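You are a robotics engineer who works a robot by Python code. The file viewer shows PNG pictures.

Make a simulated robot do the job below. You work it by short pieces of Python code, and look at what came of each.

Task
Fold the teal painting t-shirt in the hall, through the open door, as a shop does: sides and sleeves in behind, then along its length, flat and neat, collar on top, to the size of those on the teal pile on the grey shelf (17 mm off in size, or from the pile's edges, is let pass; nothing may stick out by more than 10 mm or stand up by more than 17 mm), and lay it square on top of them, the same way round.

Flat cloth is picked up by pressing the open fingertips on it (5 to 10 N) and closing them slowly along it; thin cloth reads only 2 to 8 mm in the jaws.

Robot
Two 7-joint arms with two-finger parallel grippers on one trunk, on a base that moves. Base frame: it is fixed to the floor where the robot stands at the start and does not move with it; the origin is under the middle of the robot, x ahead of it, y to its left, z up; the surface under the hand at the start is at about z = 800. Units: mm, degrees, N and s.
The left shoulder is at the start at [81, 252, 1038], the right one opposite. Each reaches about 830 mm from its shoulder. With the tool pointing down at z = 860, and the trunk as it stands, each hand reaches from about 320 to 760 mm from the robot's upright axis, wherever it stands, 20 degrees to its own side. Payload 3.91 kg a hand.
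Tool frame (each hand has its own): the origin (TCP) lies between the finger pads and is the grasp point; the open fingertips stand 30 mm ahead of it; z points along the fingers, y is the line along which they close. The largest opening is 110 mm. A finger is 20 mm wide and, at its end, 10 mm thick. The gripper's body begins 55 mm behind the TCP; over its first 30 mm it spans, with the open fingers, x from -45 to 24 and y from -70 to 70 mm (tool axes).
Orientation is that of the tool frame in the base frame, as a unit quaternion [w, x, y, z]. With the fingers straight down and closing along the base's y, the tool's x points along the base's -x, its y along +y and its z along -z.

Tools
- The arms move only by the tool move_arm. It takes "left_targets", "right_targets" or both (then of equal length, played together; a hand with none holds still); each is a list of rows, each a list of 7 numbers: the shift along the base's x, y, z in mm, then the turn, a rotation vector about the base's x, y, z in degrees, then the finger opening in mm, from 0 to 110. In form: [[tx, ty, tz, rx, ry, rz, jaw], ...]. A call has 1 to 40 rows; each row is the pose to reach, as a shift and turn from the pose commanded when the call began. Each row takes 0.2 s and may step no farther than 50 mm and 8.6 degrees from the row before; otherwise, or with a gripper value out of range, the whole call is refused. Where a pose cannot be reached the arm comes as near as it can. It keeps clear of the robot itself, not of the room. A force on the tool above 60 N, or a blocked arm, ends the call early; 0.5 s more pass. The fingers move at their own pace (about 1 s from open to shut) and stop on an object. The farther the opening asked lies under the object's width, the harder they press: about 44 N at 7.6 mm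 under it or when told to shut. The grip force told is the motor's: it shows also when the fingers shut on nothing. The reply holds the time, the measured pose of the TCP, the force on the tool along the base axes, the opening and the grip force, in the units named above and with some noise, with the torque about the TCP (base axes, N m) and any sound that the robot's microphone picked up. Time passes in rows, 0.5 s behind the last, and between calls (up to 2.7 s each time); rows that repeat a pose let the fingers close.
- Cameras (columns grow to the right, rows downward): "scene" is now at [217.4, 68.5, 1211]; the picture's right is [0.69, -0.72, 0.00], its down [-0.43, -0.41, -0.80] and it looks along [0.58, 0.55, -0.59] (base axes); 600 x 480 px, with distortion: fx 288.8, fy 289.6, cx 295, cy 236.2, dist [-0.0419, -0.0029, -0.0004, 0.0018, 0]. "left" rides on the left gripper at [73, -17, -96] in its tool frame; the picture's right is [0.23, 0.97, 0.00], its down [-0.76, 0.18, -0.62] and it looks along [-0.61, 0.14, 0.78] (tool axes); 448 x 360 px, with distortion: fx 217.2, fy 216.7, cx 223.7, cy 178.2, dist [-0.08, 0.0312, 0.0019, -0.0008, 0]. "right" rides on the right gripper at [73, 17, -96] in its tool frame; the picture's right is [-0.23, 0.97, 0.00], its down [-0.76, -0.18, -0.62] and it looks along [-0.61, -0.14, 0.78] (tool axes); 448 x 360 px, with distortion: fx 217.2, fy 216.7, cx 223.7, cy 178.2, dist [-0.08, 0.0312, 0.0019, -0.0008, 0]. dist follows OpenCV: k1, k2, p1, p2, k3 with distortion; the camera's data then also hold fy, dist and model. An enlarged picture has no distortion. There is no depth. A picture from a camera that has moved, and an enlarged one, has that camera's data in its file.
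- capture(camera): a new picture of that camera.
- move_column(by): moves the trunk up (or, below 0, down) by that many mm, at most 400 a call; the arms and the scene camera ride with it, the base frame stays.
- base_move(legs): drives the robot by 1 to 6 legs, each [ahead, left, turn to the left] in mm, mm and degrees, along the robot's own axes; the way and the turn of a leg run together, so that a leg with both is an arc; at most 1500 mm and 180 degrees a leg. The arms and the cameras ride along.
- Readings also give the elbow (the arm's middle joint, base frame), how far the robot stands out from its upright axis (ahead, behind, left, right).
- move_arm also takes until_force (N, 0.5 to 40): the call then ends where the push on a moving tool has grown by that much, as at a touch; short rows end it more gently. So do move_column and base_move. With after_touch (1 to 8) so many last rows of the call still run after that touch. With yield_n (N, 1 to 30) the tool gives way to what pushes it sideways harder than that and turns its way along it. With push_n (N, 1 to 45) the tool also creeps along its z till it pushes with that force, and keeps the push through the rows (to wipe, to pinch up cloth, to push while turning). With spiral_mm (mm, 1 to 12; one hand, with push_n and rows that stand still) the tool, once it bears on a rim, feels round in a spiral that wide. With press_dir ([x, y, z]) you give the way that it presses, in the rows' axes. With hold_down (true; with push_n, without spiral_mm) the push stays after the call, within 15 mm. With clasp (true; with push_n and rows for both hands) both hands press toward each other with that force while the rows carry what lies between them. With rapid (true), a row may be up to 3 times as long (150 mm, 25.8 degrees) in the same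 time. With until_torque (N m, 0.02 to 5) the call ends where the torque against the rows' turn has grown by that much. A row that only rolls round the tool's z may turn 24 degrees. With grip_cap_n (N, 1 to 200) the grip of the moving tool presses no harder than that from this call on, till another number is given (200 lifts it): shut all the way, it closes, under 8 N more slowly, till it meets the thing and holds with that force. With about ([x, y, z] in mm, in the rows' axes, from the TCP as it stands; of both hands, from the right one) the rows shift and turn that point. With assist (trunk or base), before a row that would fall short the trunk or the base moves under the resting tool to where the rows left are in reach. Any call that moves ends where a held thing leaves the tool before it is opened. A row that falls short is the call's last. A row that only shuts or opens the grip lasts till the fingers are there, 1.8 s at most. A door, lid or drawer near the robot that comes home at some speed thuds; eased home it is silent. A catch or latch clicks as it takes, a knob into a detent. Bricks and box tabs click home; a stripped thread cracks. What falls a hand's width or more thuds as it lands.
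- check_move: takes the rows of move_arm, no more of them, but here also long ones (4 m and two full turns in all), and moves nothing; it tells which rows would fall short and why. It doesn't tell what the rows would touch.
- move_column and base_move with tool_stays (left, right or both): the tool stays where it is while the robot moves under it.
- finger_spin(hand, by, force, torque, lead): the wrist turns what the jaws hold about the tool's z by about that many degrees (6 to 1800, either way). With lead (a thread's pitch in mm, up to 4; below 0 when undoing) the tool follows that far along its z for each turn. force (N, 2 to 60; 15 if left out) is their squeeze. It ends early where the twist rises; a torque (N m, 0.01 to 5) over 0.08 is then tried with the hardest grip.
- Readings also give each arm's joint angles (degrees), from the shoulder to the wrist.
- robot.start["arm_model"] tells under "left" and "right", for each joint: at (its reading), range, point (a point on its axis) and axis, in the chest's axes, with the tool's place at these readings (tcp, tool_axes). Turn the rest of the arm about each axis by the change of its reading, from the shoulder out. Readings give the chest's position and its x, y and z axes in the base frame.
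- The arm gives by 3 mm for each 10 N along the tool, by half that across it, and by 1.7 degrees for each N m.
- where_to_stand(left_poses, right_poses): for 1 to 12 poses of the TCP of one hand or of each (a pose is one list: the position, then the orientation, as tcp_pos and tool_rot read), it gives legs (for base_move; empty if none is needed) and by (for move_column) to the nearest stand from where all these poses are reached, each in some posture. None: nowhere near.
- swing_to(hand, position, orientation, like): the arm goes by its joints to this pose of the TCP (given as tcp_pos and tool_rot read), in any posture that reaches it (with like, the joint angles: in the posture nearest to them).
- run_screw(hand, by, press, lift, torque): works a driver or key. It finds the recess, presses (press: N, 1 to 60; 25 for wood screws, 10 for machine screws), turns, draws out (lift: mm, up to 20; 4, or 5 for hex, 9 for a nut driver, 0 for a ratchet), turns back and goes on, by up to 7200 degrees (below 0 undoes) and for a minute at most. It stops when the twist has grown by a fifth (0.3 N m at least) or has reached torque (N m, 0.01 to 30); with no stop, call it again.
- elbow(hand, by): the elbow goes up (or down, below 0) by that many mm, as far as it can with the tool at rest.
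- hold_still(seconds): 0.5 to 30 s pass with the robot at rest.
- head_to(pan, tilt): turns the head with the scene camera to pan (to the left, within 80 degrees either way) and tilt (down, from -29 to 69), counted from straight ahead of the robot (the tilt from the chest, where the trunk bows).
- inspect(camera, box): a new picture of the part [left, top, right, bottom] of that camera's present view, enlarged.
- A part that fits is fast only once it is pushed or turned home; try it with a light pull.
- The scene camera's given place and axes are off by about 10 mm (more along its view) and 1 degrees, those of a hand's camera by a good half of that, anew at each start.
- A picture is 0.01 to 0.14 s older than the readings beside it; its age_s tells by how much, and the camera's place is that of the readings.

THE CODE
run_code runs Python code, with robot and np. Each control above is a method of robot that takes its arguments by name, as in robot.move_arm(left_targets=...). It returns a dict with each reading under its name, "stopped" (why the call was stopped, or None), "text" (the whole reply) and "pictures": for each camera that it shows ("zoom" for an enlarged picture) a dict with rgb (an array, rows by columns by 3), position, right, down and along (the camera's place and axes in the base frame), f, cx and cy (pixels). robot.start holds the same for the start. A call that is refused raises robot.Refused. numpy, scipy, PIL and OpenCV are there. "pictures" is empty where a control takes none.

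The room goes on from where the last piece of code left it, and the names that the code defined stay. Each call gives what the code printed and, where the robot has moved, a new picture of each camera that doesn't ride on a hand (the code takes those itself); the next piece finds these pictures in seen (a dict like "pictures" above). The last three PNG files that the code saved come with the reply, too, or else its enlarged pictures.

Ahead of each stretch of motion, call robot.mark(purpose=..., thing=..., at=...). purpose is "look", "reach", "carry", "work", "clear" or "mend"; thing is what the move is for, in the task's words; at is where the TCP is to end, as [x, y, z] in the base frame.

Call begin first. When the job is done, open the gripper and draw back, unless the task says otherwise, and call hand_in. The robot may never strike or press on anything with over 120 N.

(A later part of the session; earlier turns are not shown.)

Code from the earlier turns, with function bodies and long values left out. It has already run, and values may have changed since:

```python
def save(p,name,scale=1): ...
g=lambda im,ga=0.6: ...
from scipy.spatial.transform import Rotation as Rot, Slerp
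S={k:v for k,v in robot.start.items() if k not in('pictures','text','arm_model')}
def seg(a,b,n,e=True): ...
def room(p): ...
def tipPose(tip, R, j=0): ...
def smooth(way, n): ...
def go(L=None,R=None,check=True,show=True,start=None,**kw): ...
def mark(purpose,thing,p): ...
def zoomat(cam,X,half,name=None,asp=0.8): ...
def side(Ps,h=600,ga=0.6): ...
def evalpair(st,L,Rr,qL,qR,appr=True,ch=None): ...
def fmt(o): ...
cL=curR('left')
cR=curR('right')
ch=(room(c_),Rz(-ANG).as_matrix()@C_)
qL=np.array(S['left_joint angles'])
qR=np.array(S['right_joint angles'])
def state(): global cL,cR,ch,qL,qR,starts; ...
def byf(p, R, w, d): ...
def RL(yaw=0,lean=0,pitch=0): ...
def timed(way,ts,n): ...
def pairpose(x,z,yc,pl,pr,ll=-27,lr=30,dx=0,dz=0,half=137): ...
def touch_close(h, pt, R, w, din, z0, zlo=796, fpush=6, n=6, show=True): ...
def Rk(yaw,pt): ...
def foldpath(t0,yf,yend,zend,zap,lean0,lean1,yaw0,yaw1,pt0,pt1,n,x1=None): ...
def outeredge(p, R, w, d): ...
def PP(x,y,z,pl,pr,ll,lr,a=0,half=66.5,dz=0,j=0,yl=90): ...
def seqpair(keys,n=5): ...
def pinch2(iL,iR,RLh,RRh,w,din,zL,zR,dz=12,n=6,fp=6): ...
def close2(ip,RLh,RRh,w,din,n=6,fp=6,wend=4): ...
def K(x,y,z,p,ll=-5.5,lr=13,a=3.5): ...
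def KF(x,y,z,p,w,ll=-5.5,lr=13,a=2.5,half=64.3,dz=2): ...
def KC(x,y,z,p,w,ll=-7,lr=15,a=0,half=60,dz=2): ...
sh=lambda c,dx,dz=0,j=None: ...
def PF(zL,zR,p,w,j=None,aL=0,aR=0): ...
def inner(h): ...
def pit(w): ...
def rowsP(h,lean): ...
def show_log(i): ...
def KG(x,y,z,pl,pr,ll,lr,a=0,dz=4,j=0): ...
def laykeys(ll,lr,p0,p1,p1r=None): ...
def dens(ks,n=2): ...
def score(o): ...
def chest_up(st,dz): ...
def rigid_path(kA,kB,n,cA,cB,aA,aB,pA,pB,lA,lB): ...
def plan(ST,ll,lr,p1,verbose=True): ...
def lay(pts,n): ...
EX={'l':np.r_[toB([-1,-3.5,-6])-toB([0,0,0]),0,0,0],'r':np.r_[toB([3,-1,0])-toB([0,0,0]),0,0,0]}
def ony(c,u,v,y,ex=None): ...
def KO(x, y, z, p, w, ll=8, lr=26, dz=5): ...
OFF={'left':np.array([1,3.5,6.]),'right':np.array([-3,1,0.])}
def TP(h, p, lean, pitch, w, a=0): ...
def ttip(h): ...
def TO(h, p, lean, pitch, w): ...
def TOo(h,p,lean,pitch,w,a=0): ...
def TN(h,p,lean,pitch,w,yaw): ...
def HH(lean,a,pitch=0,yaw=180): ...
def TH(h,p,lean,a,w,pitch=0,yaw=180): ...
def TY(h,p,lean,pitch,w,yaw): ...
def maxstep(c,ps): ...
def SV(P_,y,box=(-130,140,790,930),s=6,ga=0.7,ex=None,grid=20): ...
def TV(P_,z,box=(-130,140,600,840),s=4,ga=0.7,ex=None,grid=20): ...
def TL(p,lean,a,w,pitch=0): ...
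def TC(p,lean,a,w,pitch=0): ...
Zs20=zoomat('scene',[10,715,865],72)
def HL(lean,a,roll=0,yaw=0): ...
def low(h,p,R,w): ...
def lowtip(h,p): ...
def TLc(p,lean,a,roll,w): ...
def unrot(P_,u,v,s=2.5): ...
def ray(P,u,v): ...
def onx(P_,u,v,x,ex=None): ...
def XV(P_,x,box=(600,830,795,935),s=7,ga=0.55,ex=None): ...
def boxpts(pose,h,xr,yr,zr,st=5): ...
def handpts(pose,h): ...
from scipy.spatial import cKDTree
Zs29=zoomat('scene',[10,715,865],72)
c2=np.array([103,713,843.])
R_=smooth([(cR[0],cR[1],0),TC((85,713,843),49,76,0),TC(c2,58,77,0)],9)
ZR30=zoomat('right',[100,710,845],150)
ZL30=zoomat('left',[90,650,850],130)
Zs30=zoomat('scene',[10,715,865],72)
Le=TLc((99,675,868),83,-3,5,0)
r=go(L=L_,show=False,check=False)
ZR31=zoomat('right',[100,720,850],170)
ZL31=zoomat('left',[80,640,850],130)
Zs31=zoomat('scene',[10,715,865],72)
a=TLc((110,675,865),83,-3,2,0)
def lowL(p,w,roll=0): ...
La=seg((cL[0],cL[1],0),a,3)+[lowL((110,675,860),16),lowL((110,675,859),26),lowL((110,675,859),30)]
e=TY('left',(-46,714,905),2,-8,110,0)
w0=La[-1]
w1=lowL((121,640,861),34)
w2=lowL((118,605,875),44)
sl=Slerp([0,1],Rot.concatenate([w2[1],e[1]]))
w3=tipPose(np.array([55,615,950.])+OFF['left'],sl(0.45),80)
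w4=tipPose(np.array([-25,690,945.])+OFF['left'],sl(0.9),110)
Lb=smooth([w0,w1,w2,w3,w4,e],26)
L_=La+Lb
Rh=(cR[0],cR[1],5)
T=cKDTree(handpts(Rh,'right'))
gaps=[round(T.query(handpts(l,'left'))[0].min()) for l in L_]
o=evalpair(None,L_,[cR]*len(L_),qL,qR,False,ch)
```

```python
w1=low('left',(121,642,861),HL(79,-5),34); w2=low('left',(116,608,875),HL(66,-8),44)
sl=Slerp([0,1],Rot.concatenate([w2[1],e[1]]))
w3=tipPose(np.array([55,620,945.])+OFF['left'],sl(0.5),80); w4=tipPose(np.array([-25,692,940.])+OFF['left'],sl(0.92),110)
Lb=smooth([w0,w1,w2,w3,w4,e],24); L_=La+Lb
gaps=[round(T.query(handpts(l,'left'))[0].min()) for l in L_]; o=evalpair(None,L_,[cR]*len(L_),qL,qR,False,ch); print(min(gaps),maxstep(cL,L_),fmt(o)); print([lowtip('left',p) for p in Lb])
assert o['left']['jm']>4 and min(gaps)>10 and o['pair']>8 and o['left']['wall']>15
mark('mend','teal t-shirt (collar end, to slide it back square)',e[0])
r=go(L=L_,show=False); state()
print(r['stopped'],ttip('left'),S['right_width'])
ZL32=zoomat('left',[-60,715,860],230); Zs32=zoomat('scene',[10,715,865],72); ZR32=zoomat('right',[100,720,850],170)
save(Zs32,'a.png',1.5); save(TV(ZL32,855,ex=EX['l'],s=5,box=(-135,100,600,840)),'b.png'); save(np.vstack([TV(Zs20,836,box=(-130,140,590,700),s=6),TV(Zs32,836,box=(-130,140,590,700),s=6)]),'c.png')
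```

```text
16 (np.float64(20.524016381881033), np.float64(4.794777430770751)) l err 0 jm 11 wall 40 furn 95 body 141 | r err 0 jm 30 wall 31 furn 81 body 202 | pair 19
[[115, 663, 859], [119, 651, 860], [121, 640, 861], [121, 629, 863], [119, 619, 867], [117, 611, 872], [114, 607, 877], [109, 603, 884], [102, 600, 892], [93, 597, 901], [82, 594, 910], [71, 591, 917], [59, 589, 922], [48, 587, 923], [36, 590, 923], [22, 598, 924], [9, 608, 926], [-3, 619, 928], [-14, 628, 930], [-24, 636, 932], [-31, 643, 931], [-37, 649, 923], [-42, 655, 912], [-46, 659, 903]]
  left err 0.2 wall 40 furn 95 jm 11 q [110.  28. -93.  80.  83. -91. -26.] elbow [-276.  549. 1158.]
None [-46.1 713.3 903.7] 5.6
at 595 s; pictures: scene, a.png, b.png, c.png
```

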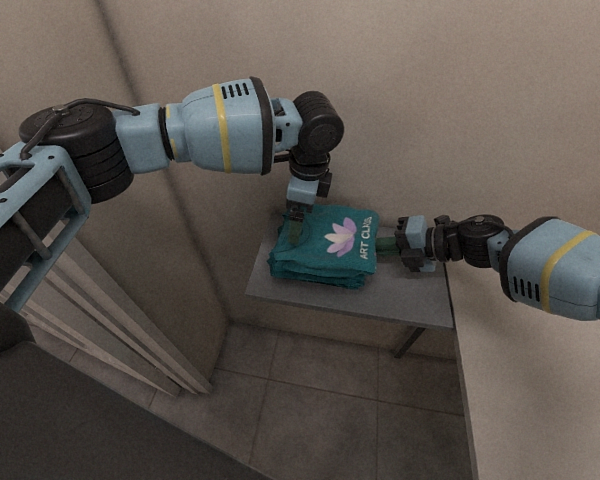

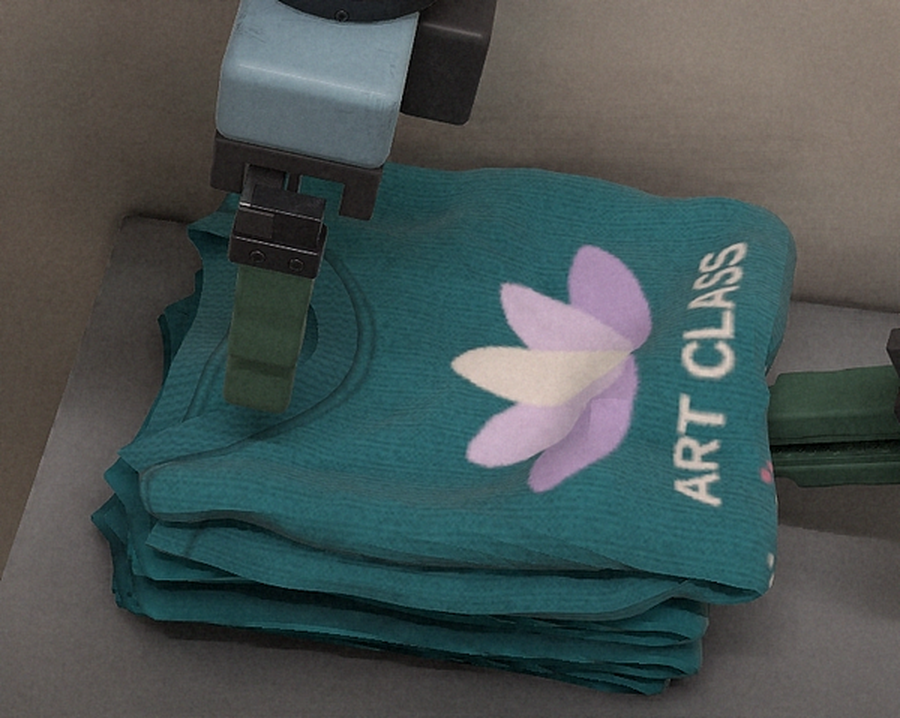

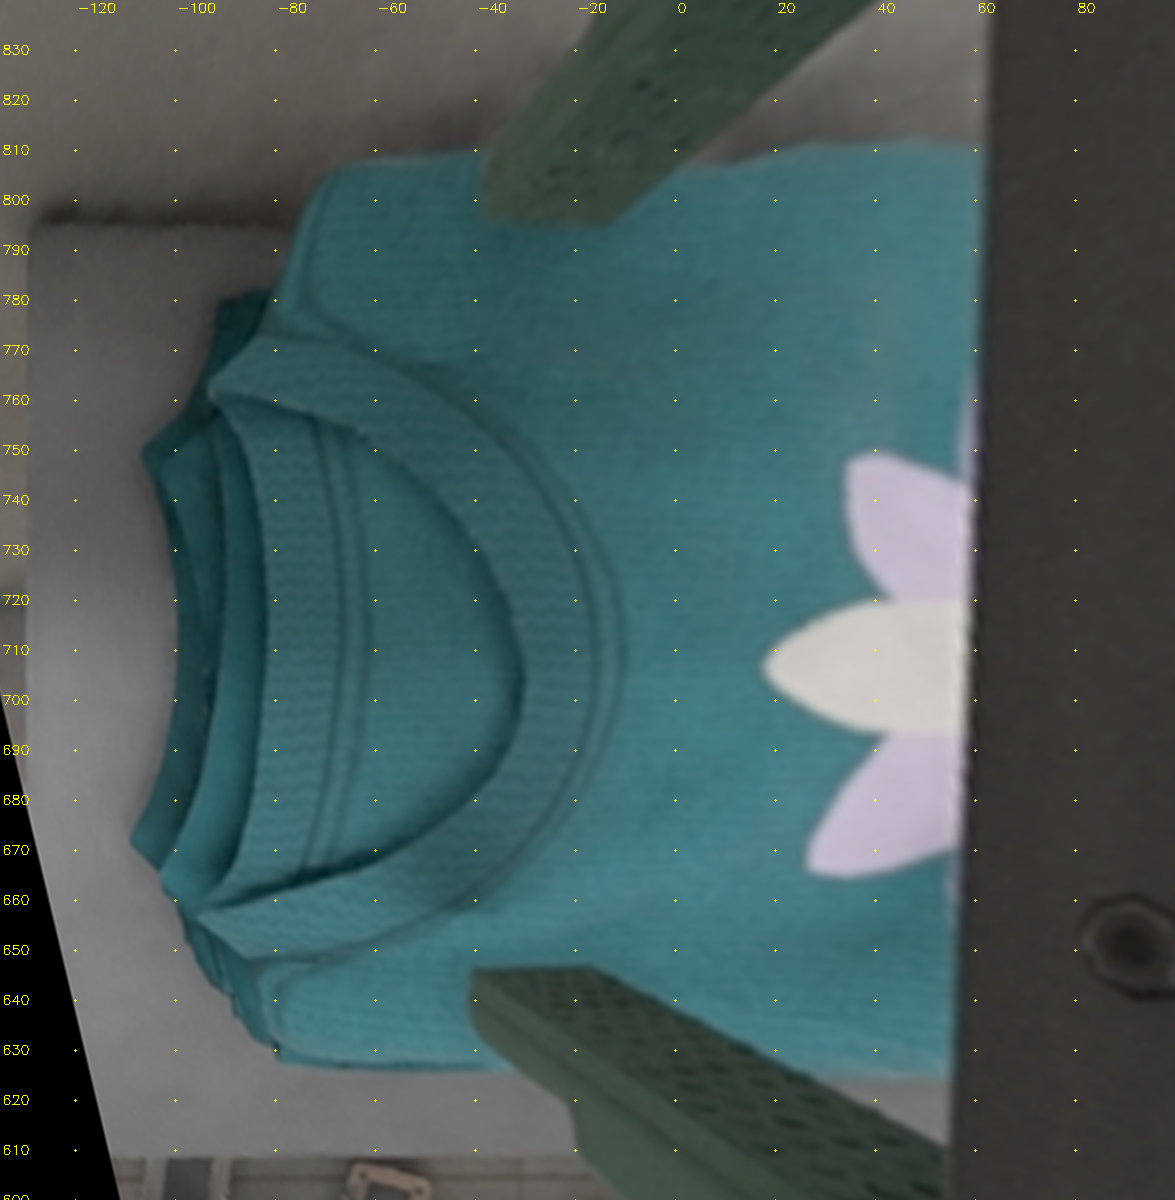

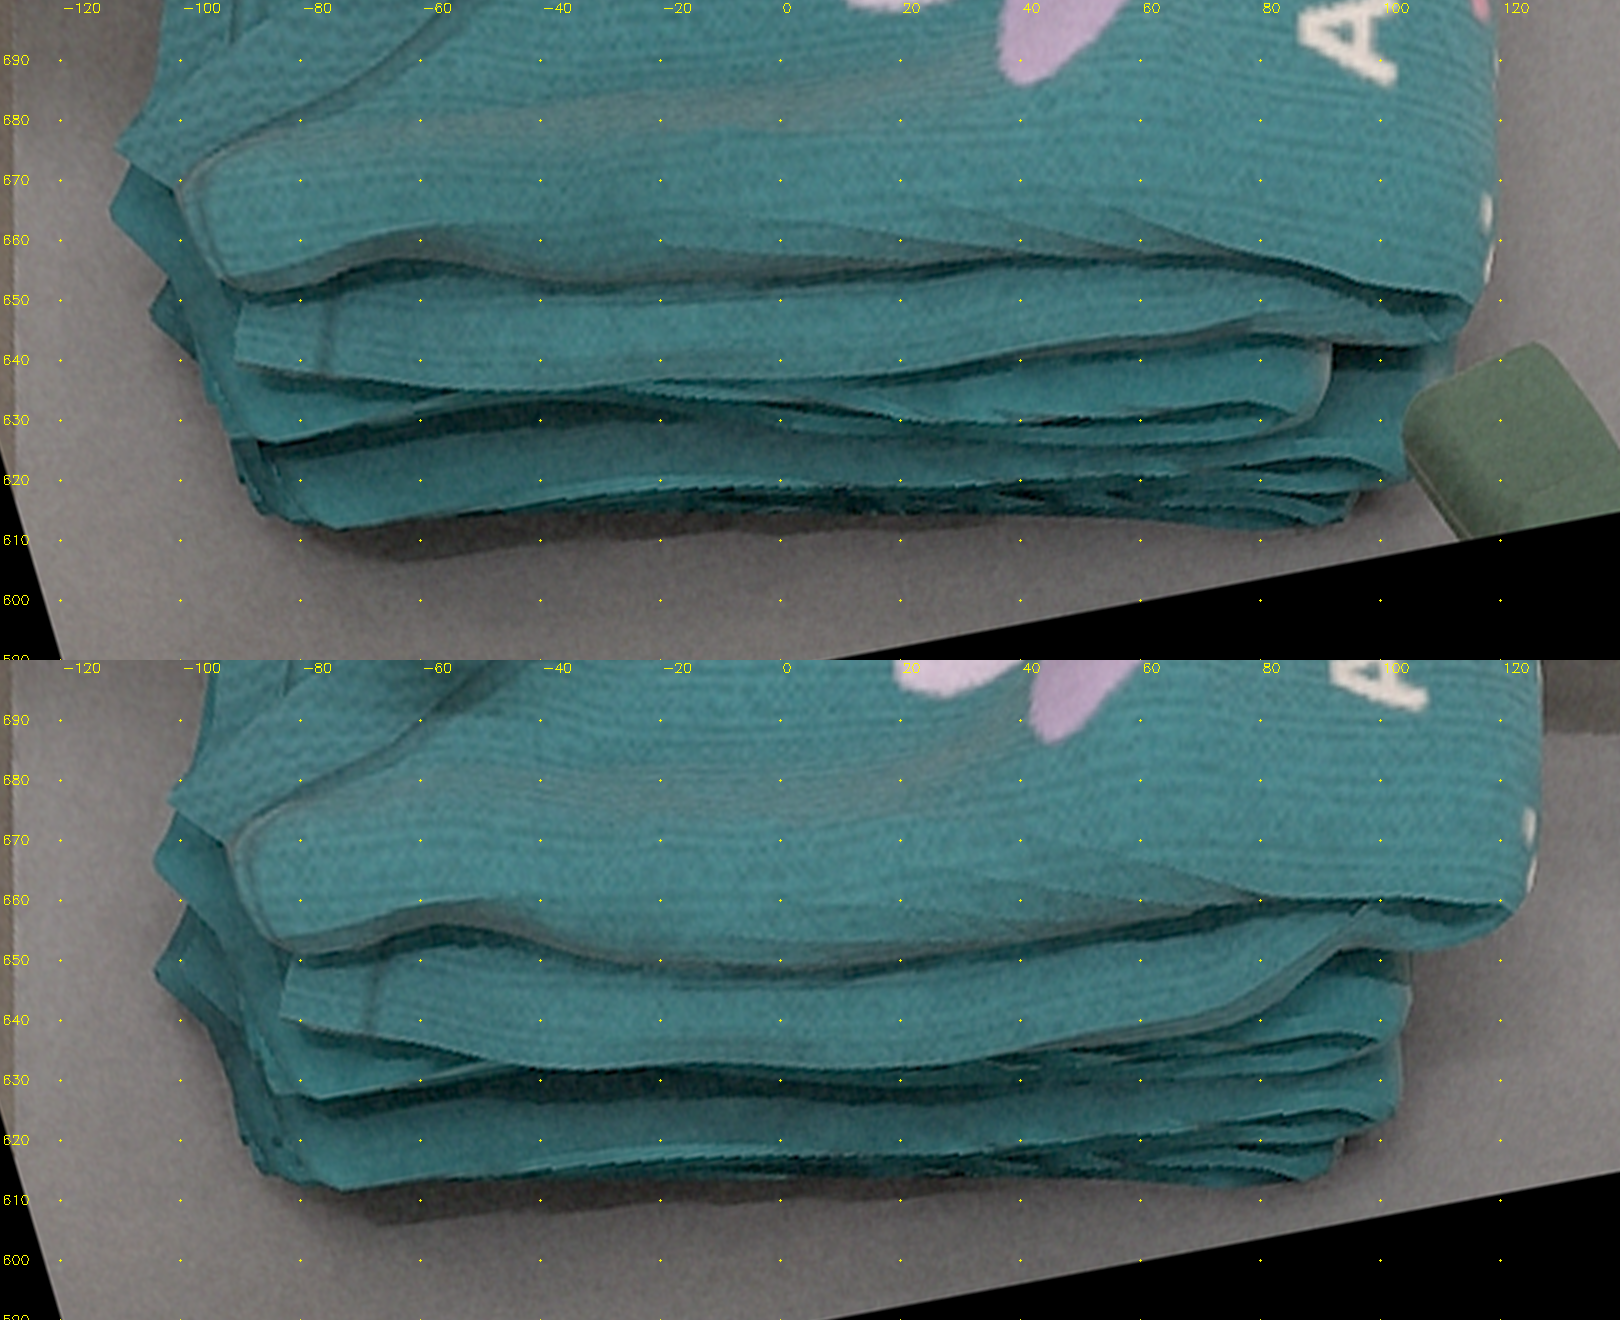

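```python
state()
a=TY('left',(-42,714,882),2,-8,110,0); b=TY('left',(-42,714,853),2,-8,110,0)
mark('mend','teal t-shirt (slide it back square on the pile)',TY('left',(-56,714,855),2,-8,110,2)[0])
r=go(L=seg(cL,a,2,False)+seg(a,b,5,False),show=False,until_force=3.5); state()
z0=ttip('left')[2]; print(r['stopped'],ttip('left'),S['left_wrist_force'])
Zs33=zoomat('scene',[10,715,865],72)
z0=max(z0-0.5,853)
c=TY('left',(-51,714,z0),2,-8,110,1.3)
r=go(L=seg(cL,c,5),show=False); state(); print(r['stopped'],ttip('left'),S['left_wrist_force'],S['right_wrist_force'],S['right_width'])
Zs34=zoomat('scene',[10,715,865],72)
save(Zs34,'a.png',1.5); save(np.vstack([TV(Z_,836,box=(-130,140,600,690),s=6) for Z_ in (Zs32,Zs33,Zs34)]),'b.png'); save(np.hstack([TV(Z_,866,s=3.5,box=(-135,140,620,840)) for Z_ in (Zs32,Zs34)]),'c.png')
```

```text
left err 0.1 wall 49 furn 155 jm 25 q [105.  26. -95.  77.  79. -87. -26.] elbow [-267.  548. 1131.]
None [-42.3 714.5 853.5] [-0.3, -0.3, 1.7]
  left err 0.0 wall 48 furn 155 jm 28 q [104.  28. -94.  78.  79. -87. -25.] elbow [-275.  546. 1129.]
None [-50.7 714.2 853.2] [1.1, -0.3, 1.5] [0.8, -3.1, -0.4] 5.6
at 600 s; pictures: scene, a.png, b.png, c.png
```

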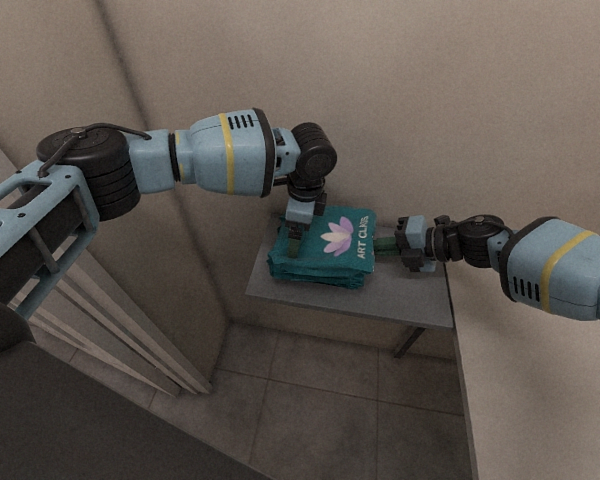

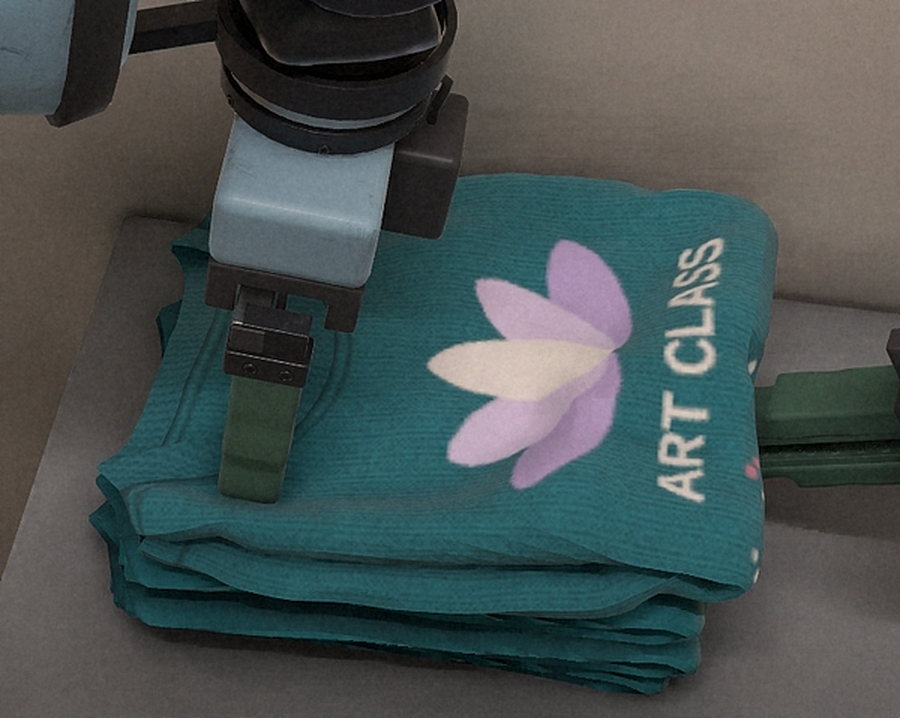

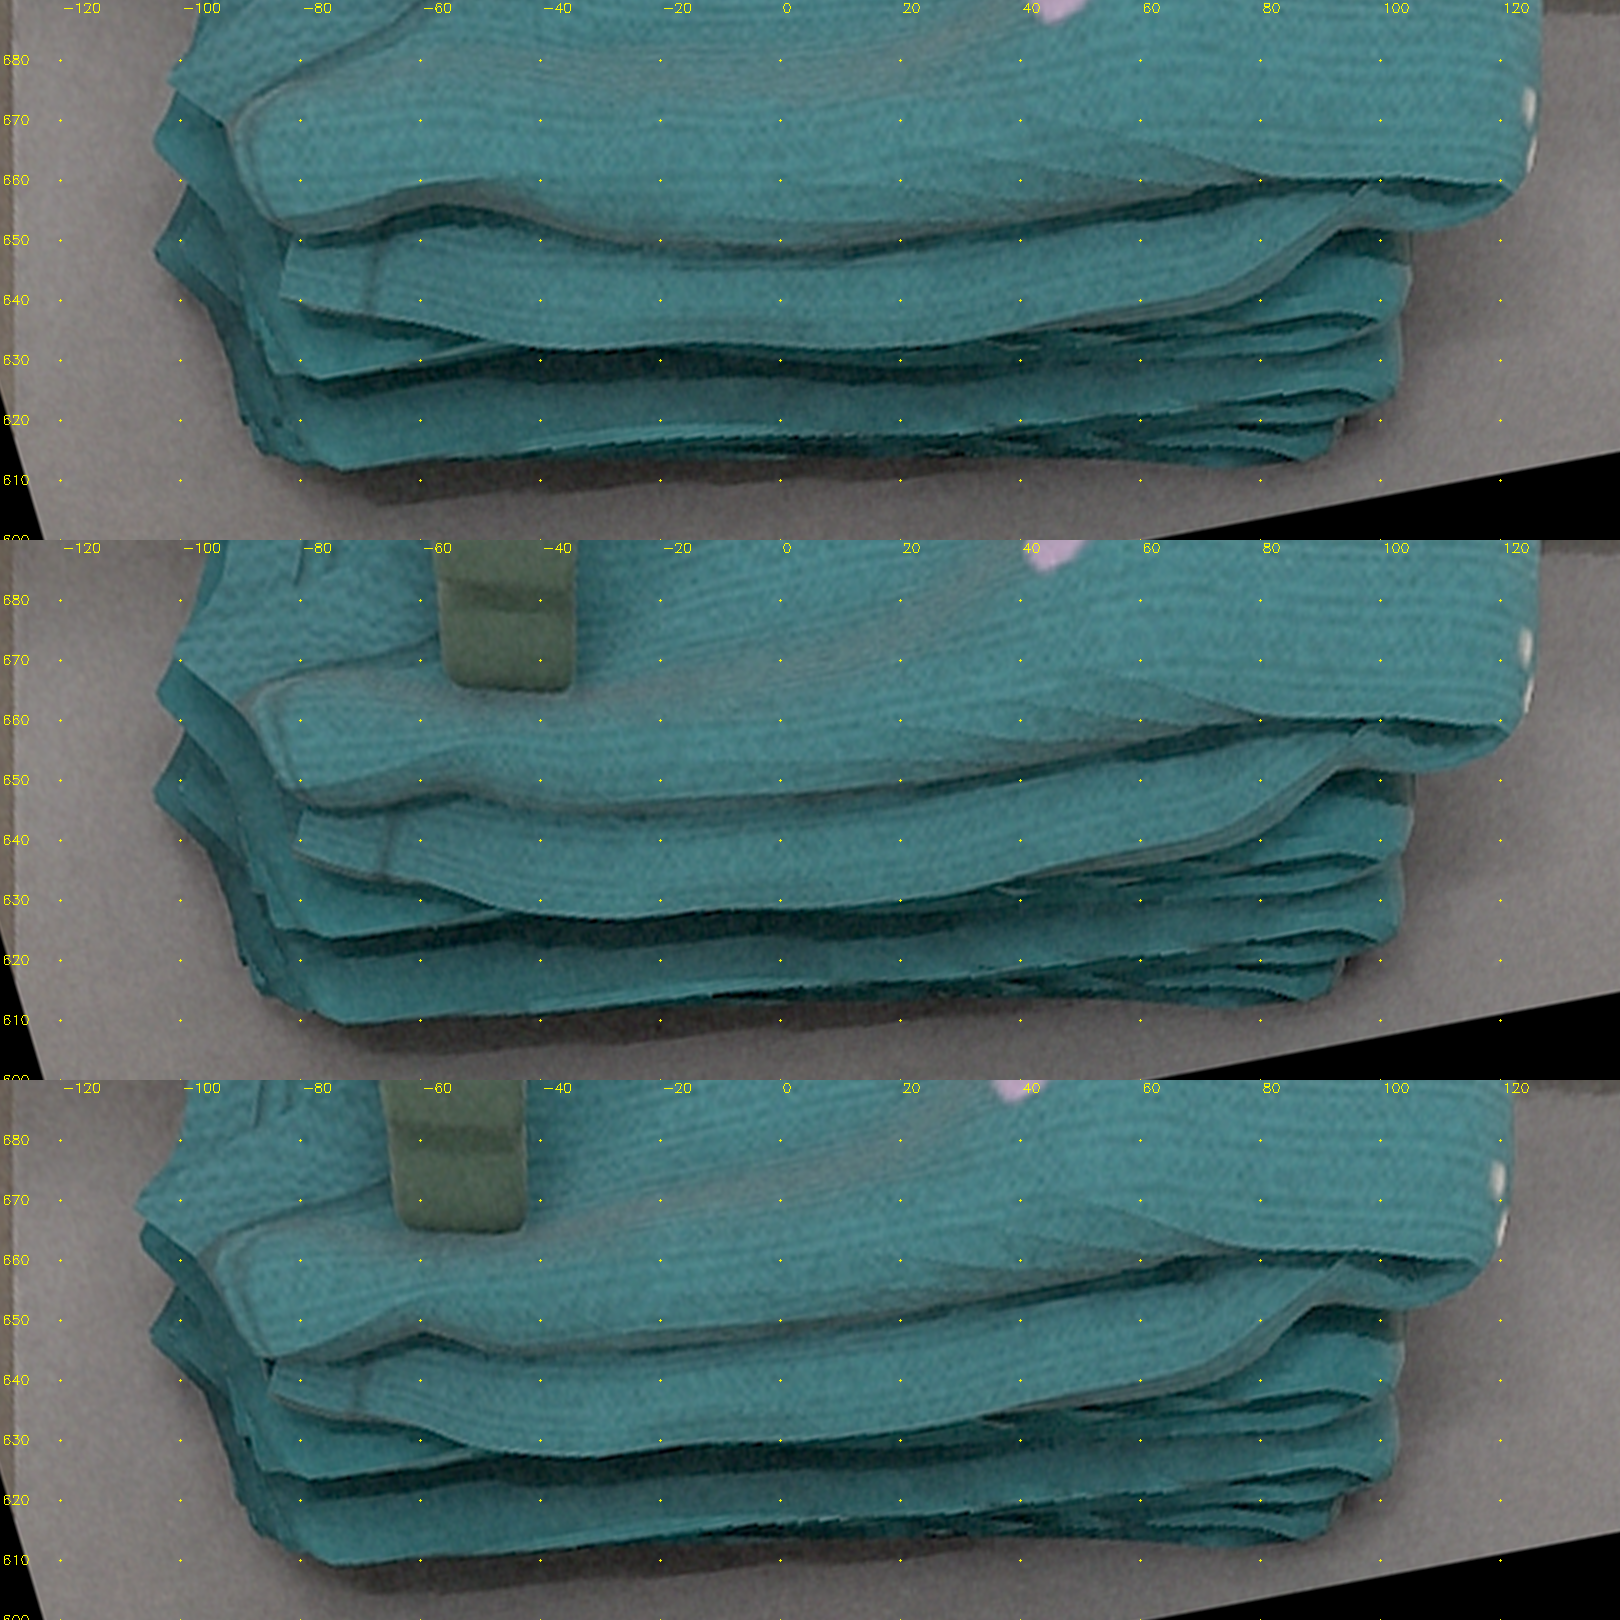

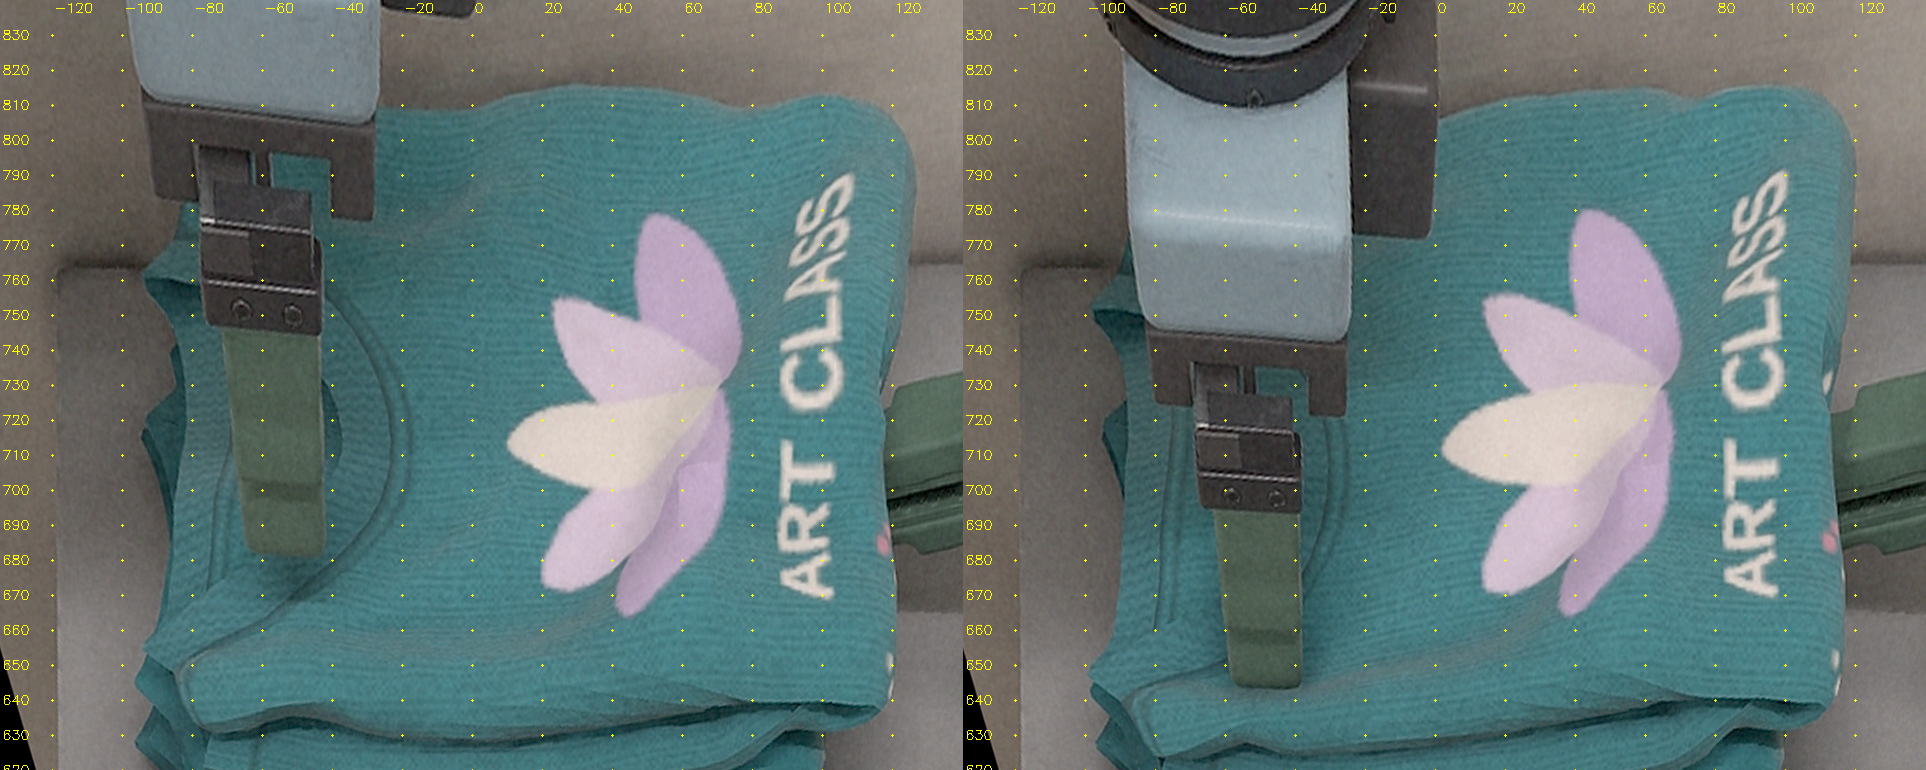

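```python
state()
c=TY('left',(-62,714,852),2,-8,110,3.5)
r=go(L=seg(cL,c,6),show=False); state(); print(r['stopped'],ttip('left'),S['left_wrist_force'],S['right_wrist_force'],S['right_width'])
Zs35=zoomat('scene',[10,715,865],72); ZR35=zoomat('right',[100,720,850],170)
save(np.rot90(g(ZR35['rgb'],0.55),-1).copy(),'a.png',2.5); save(np.vstack([TV(Z_,836,box=(-130,140,600,690),s=6) for Z_ in (Zs20,Zs34,Zs35)]),'b.png'); save(np.hstack([TV(Z_,866,s=3.5,box=(-135,140,620,840)) for Z_ in (Zs20,Zs35)]),'c.png')
```

```text
left err 0.0 wall 38 furn 154 jm 28 q [104.  29. -94.  80.  78. -87. -24.] elbow [-285.  543. 1129.]
None [-62.5 714.  851.7] [1.2, -0.1, 1.8] [0.7, -3.0, -0.2] 5.6
at 602 s; pictures: scene, a.png, b.png, c.png
```

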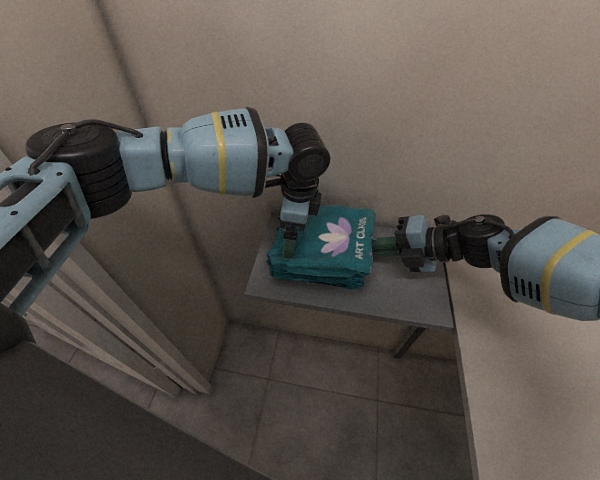

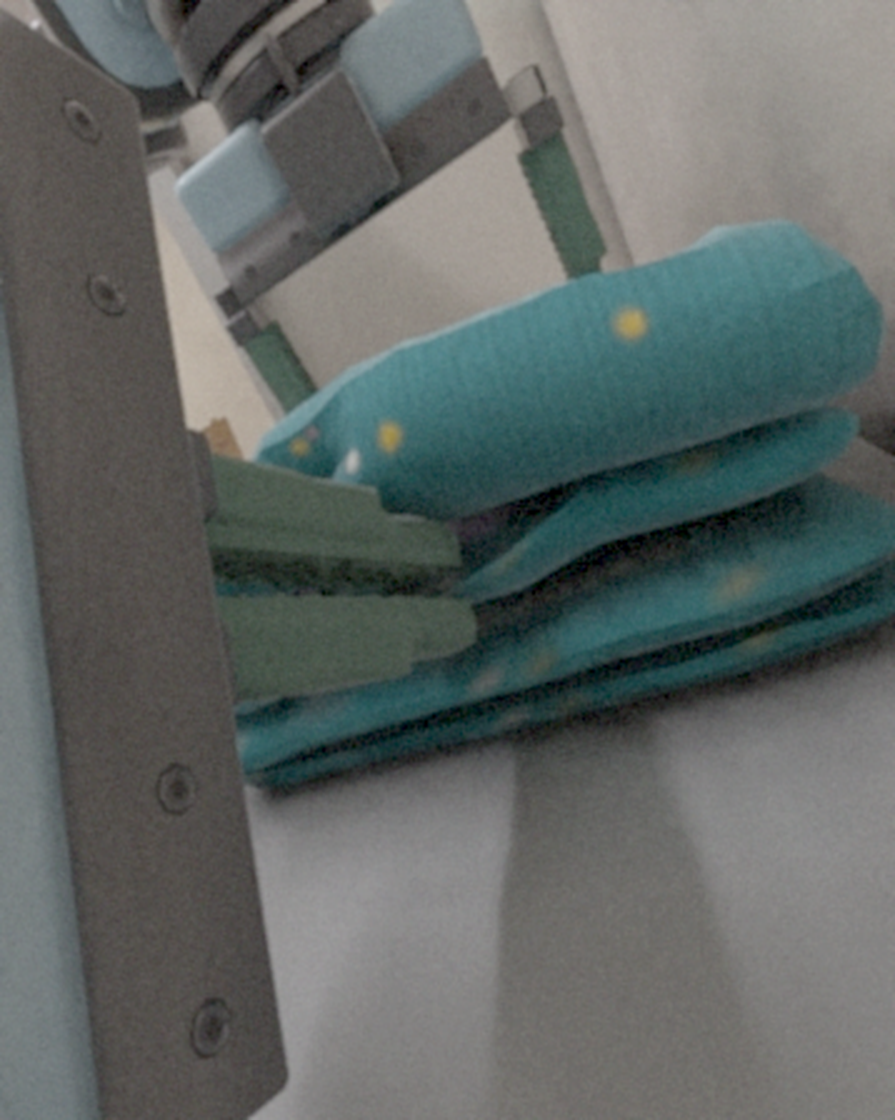

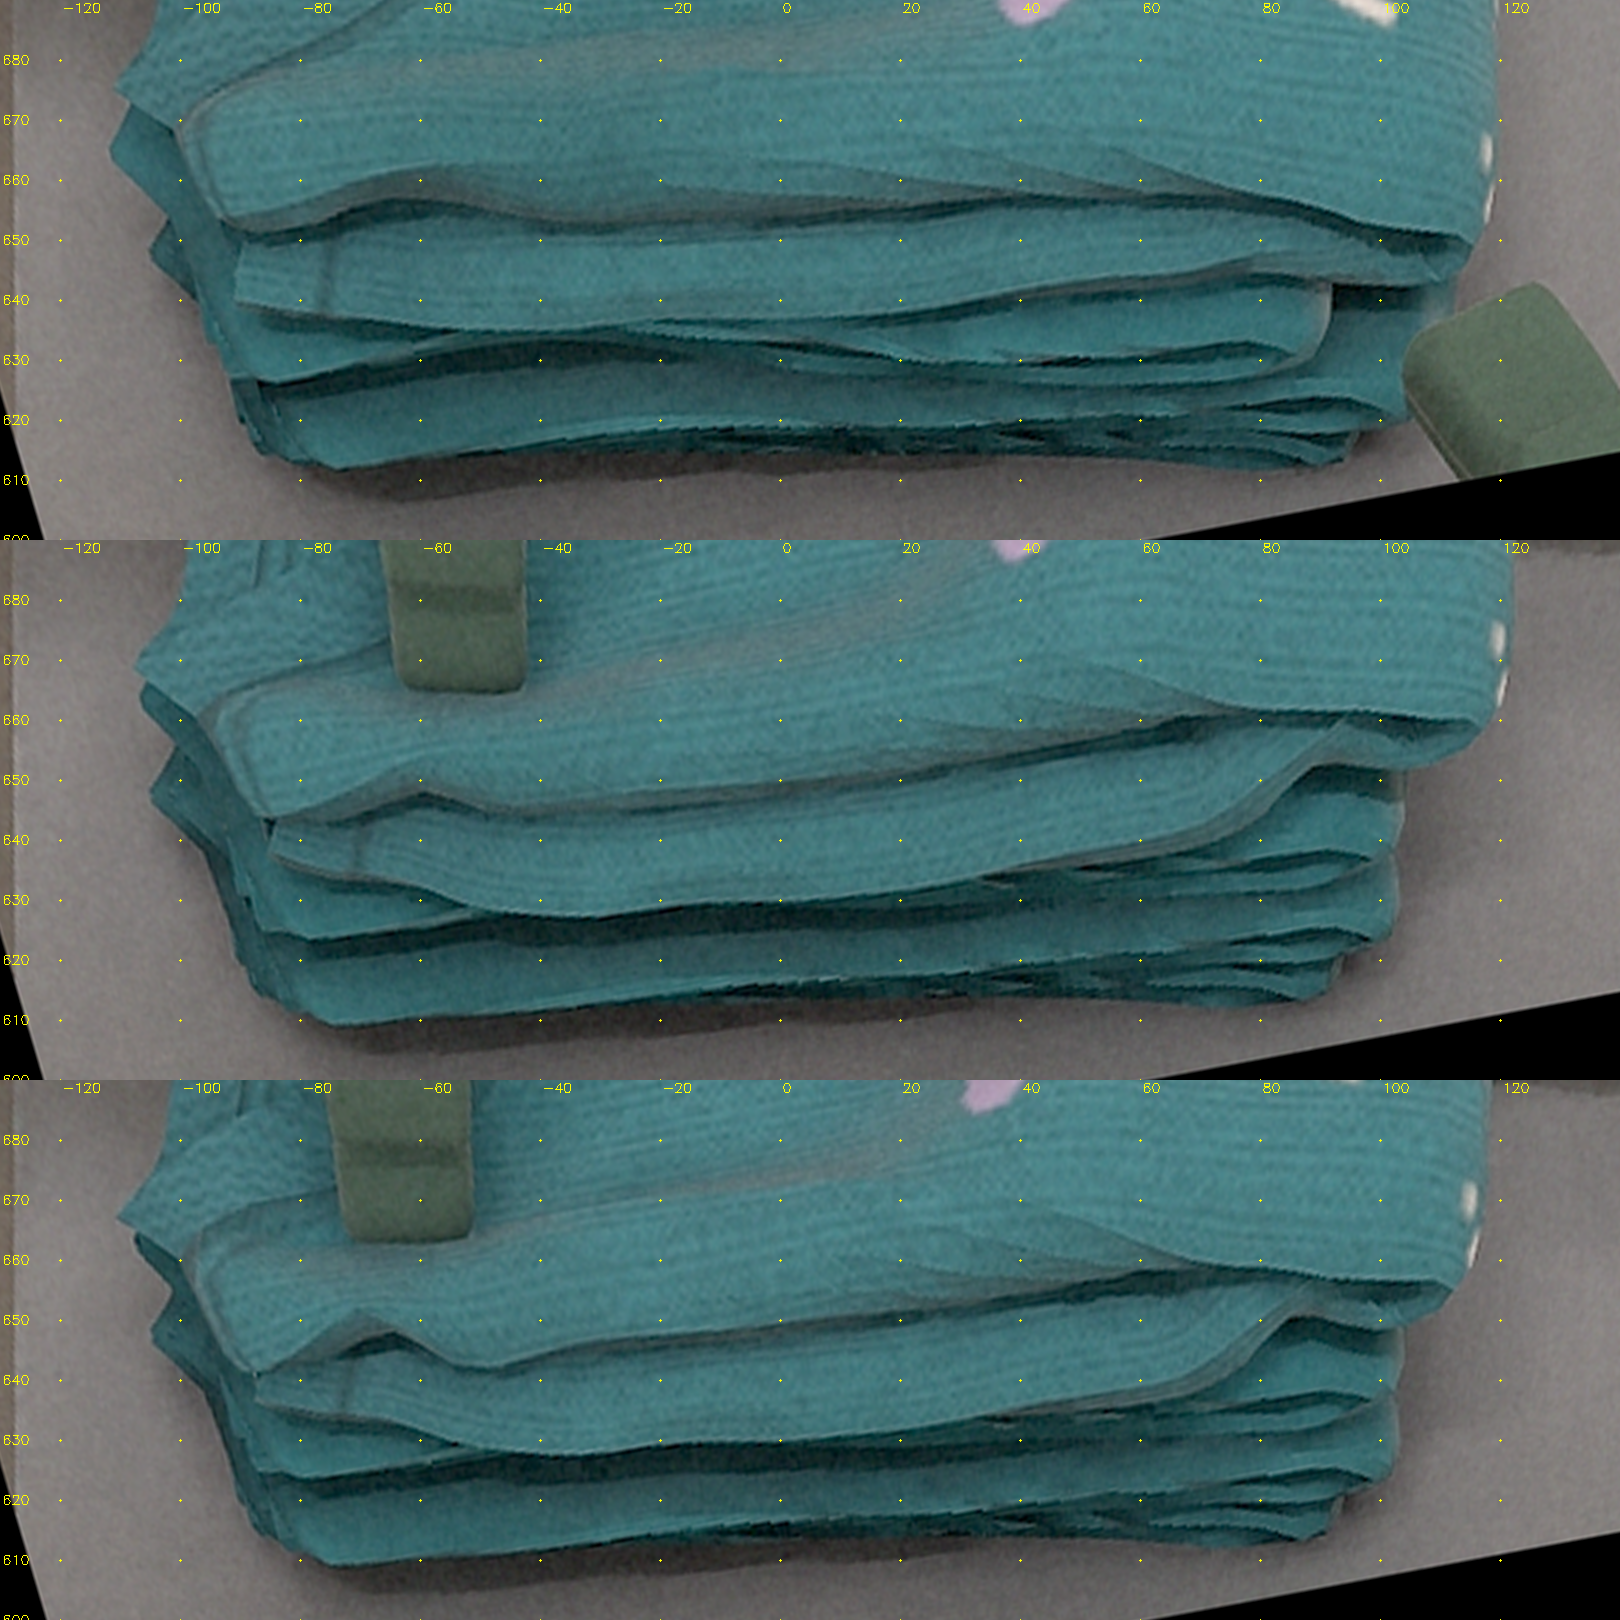

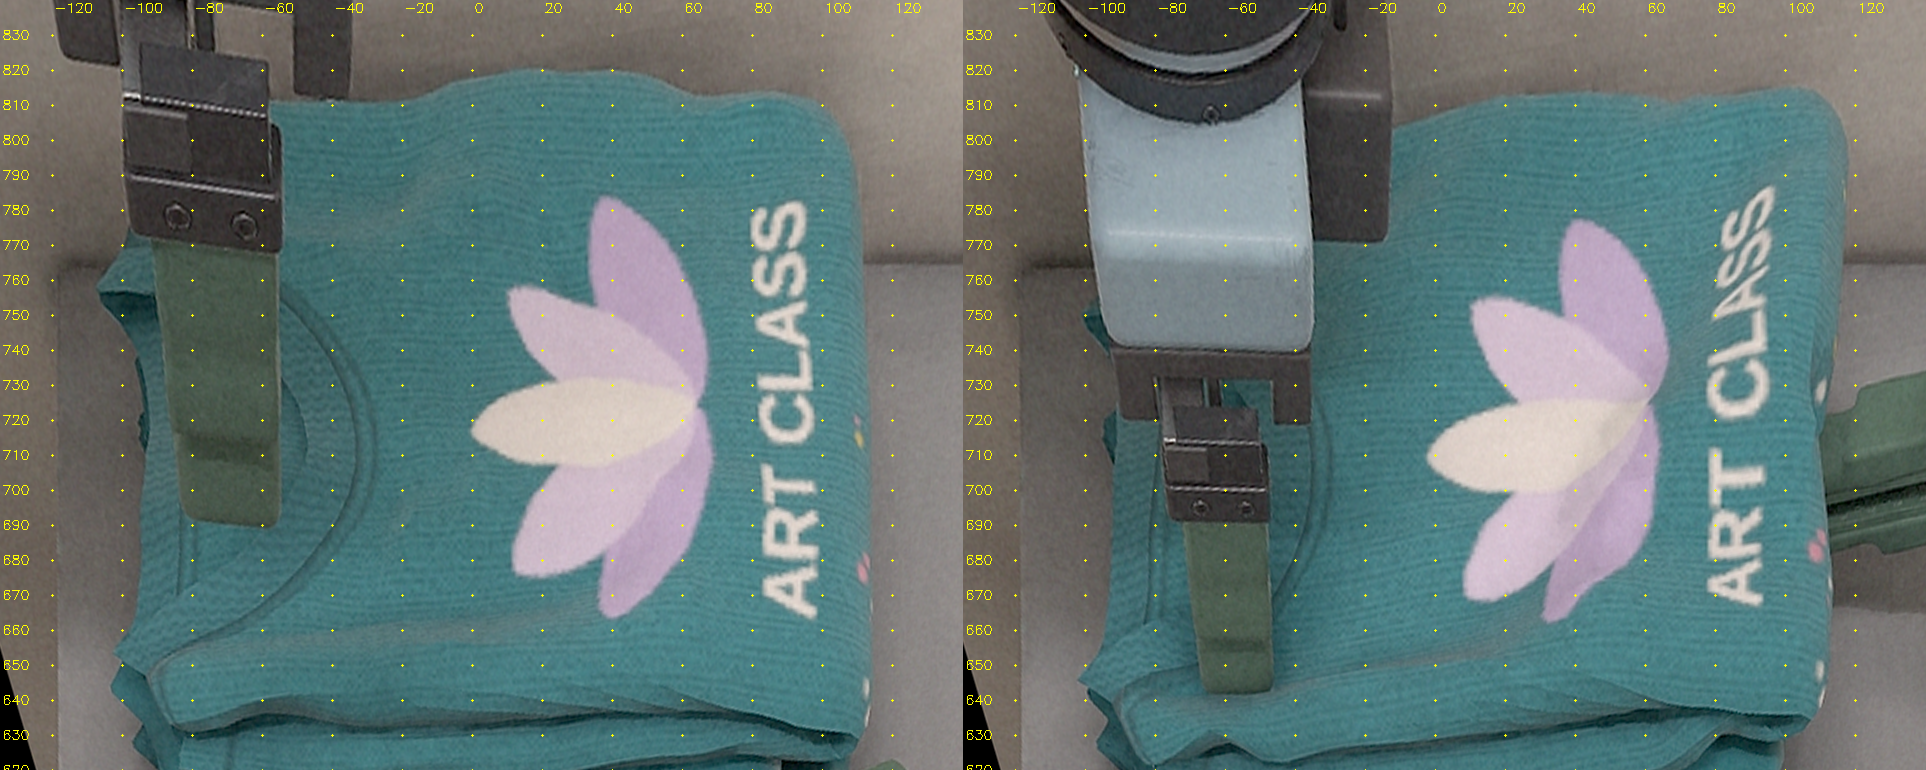

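```python
state()
c=TY('left',(-66,714,850.5),3,-8,110,6.5)
r=go(L=seg(cL,c,4),show=False); state(); print(r['stopped'],ttip('left'),S['left_wrist_force'])
p0=np.array([104,713,840.5])
ra=TC(p0,58,77,0); rb_=TC(p0+[1,0,-0.5],58,77,14)
out=TC((165,700,880),57,75,30)
R_=[ra,rb_,rb_,rb_]+smooth([rb_,TC(p0+[20,-4,7],58,77,14),out],8)
o=evalpair(None,[cL]*len(R_),R_,qL,qR,False,ch); print(fmt(o))
mark('clear','top shirt of the teal pile',out[0])
r=go(R=R_,show=False); state(); print(r['stopped'],ttip('right'),S['right_width'])
Zs36=zoomat('scene',[10,715,865],72); ZR36=zoomat('right',[100,720,850],135)
save(XV(ZR36,108,ex=EX['r'],ga=0.6),'a.png'); save(np.vstack([TV(Z_,836,box=(-130,140,600,690),s=6) for Z_ in (Zs20,Zs35,Zs36)]),'b.png'); save(np.hstack([TV(Z_,866,s=3.5,box=(-135,140,620,840)) for Z_ in (Zs20,Zs36)]),'c.png'); print(np.round(room(np.array(ZR36['position']))))
```

```text
left err 0.0 wall 33 furn 152 jm 29 q [105.  30. -96.  81.  79. -85. -20.] elbow [-290.  543. 1132.]
None [-66.1 713.3 850.1] [1.1, 0.1, 2.2]
l err 0 jm 29 wall 33 furn 152 body 234 | r err 0 jm 28 wall 31 furn 80 body 202 | pair 140
  right err 0.2 wall 95 furn 80 jm 28 q [ 110.   24. -119.   69.   -8.   37.   -6.] elbow [ 455.  407. 1146.]
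None [165.2 699.6 880.6] 29.7
[292. 741. 935.]
at 610 s; pictures: scene, a.png, b.png, c.png
```

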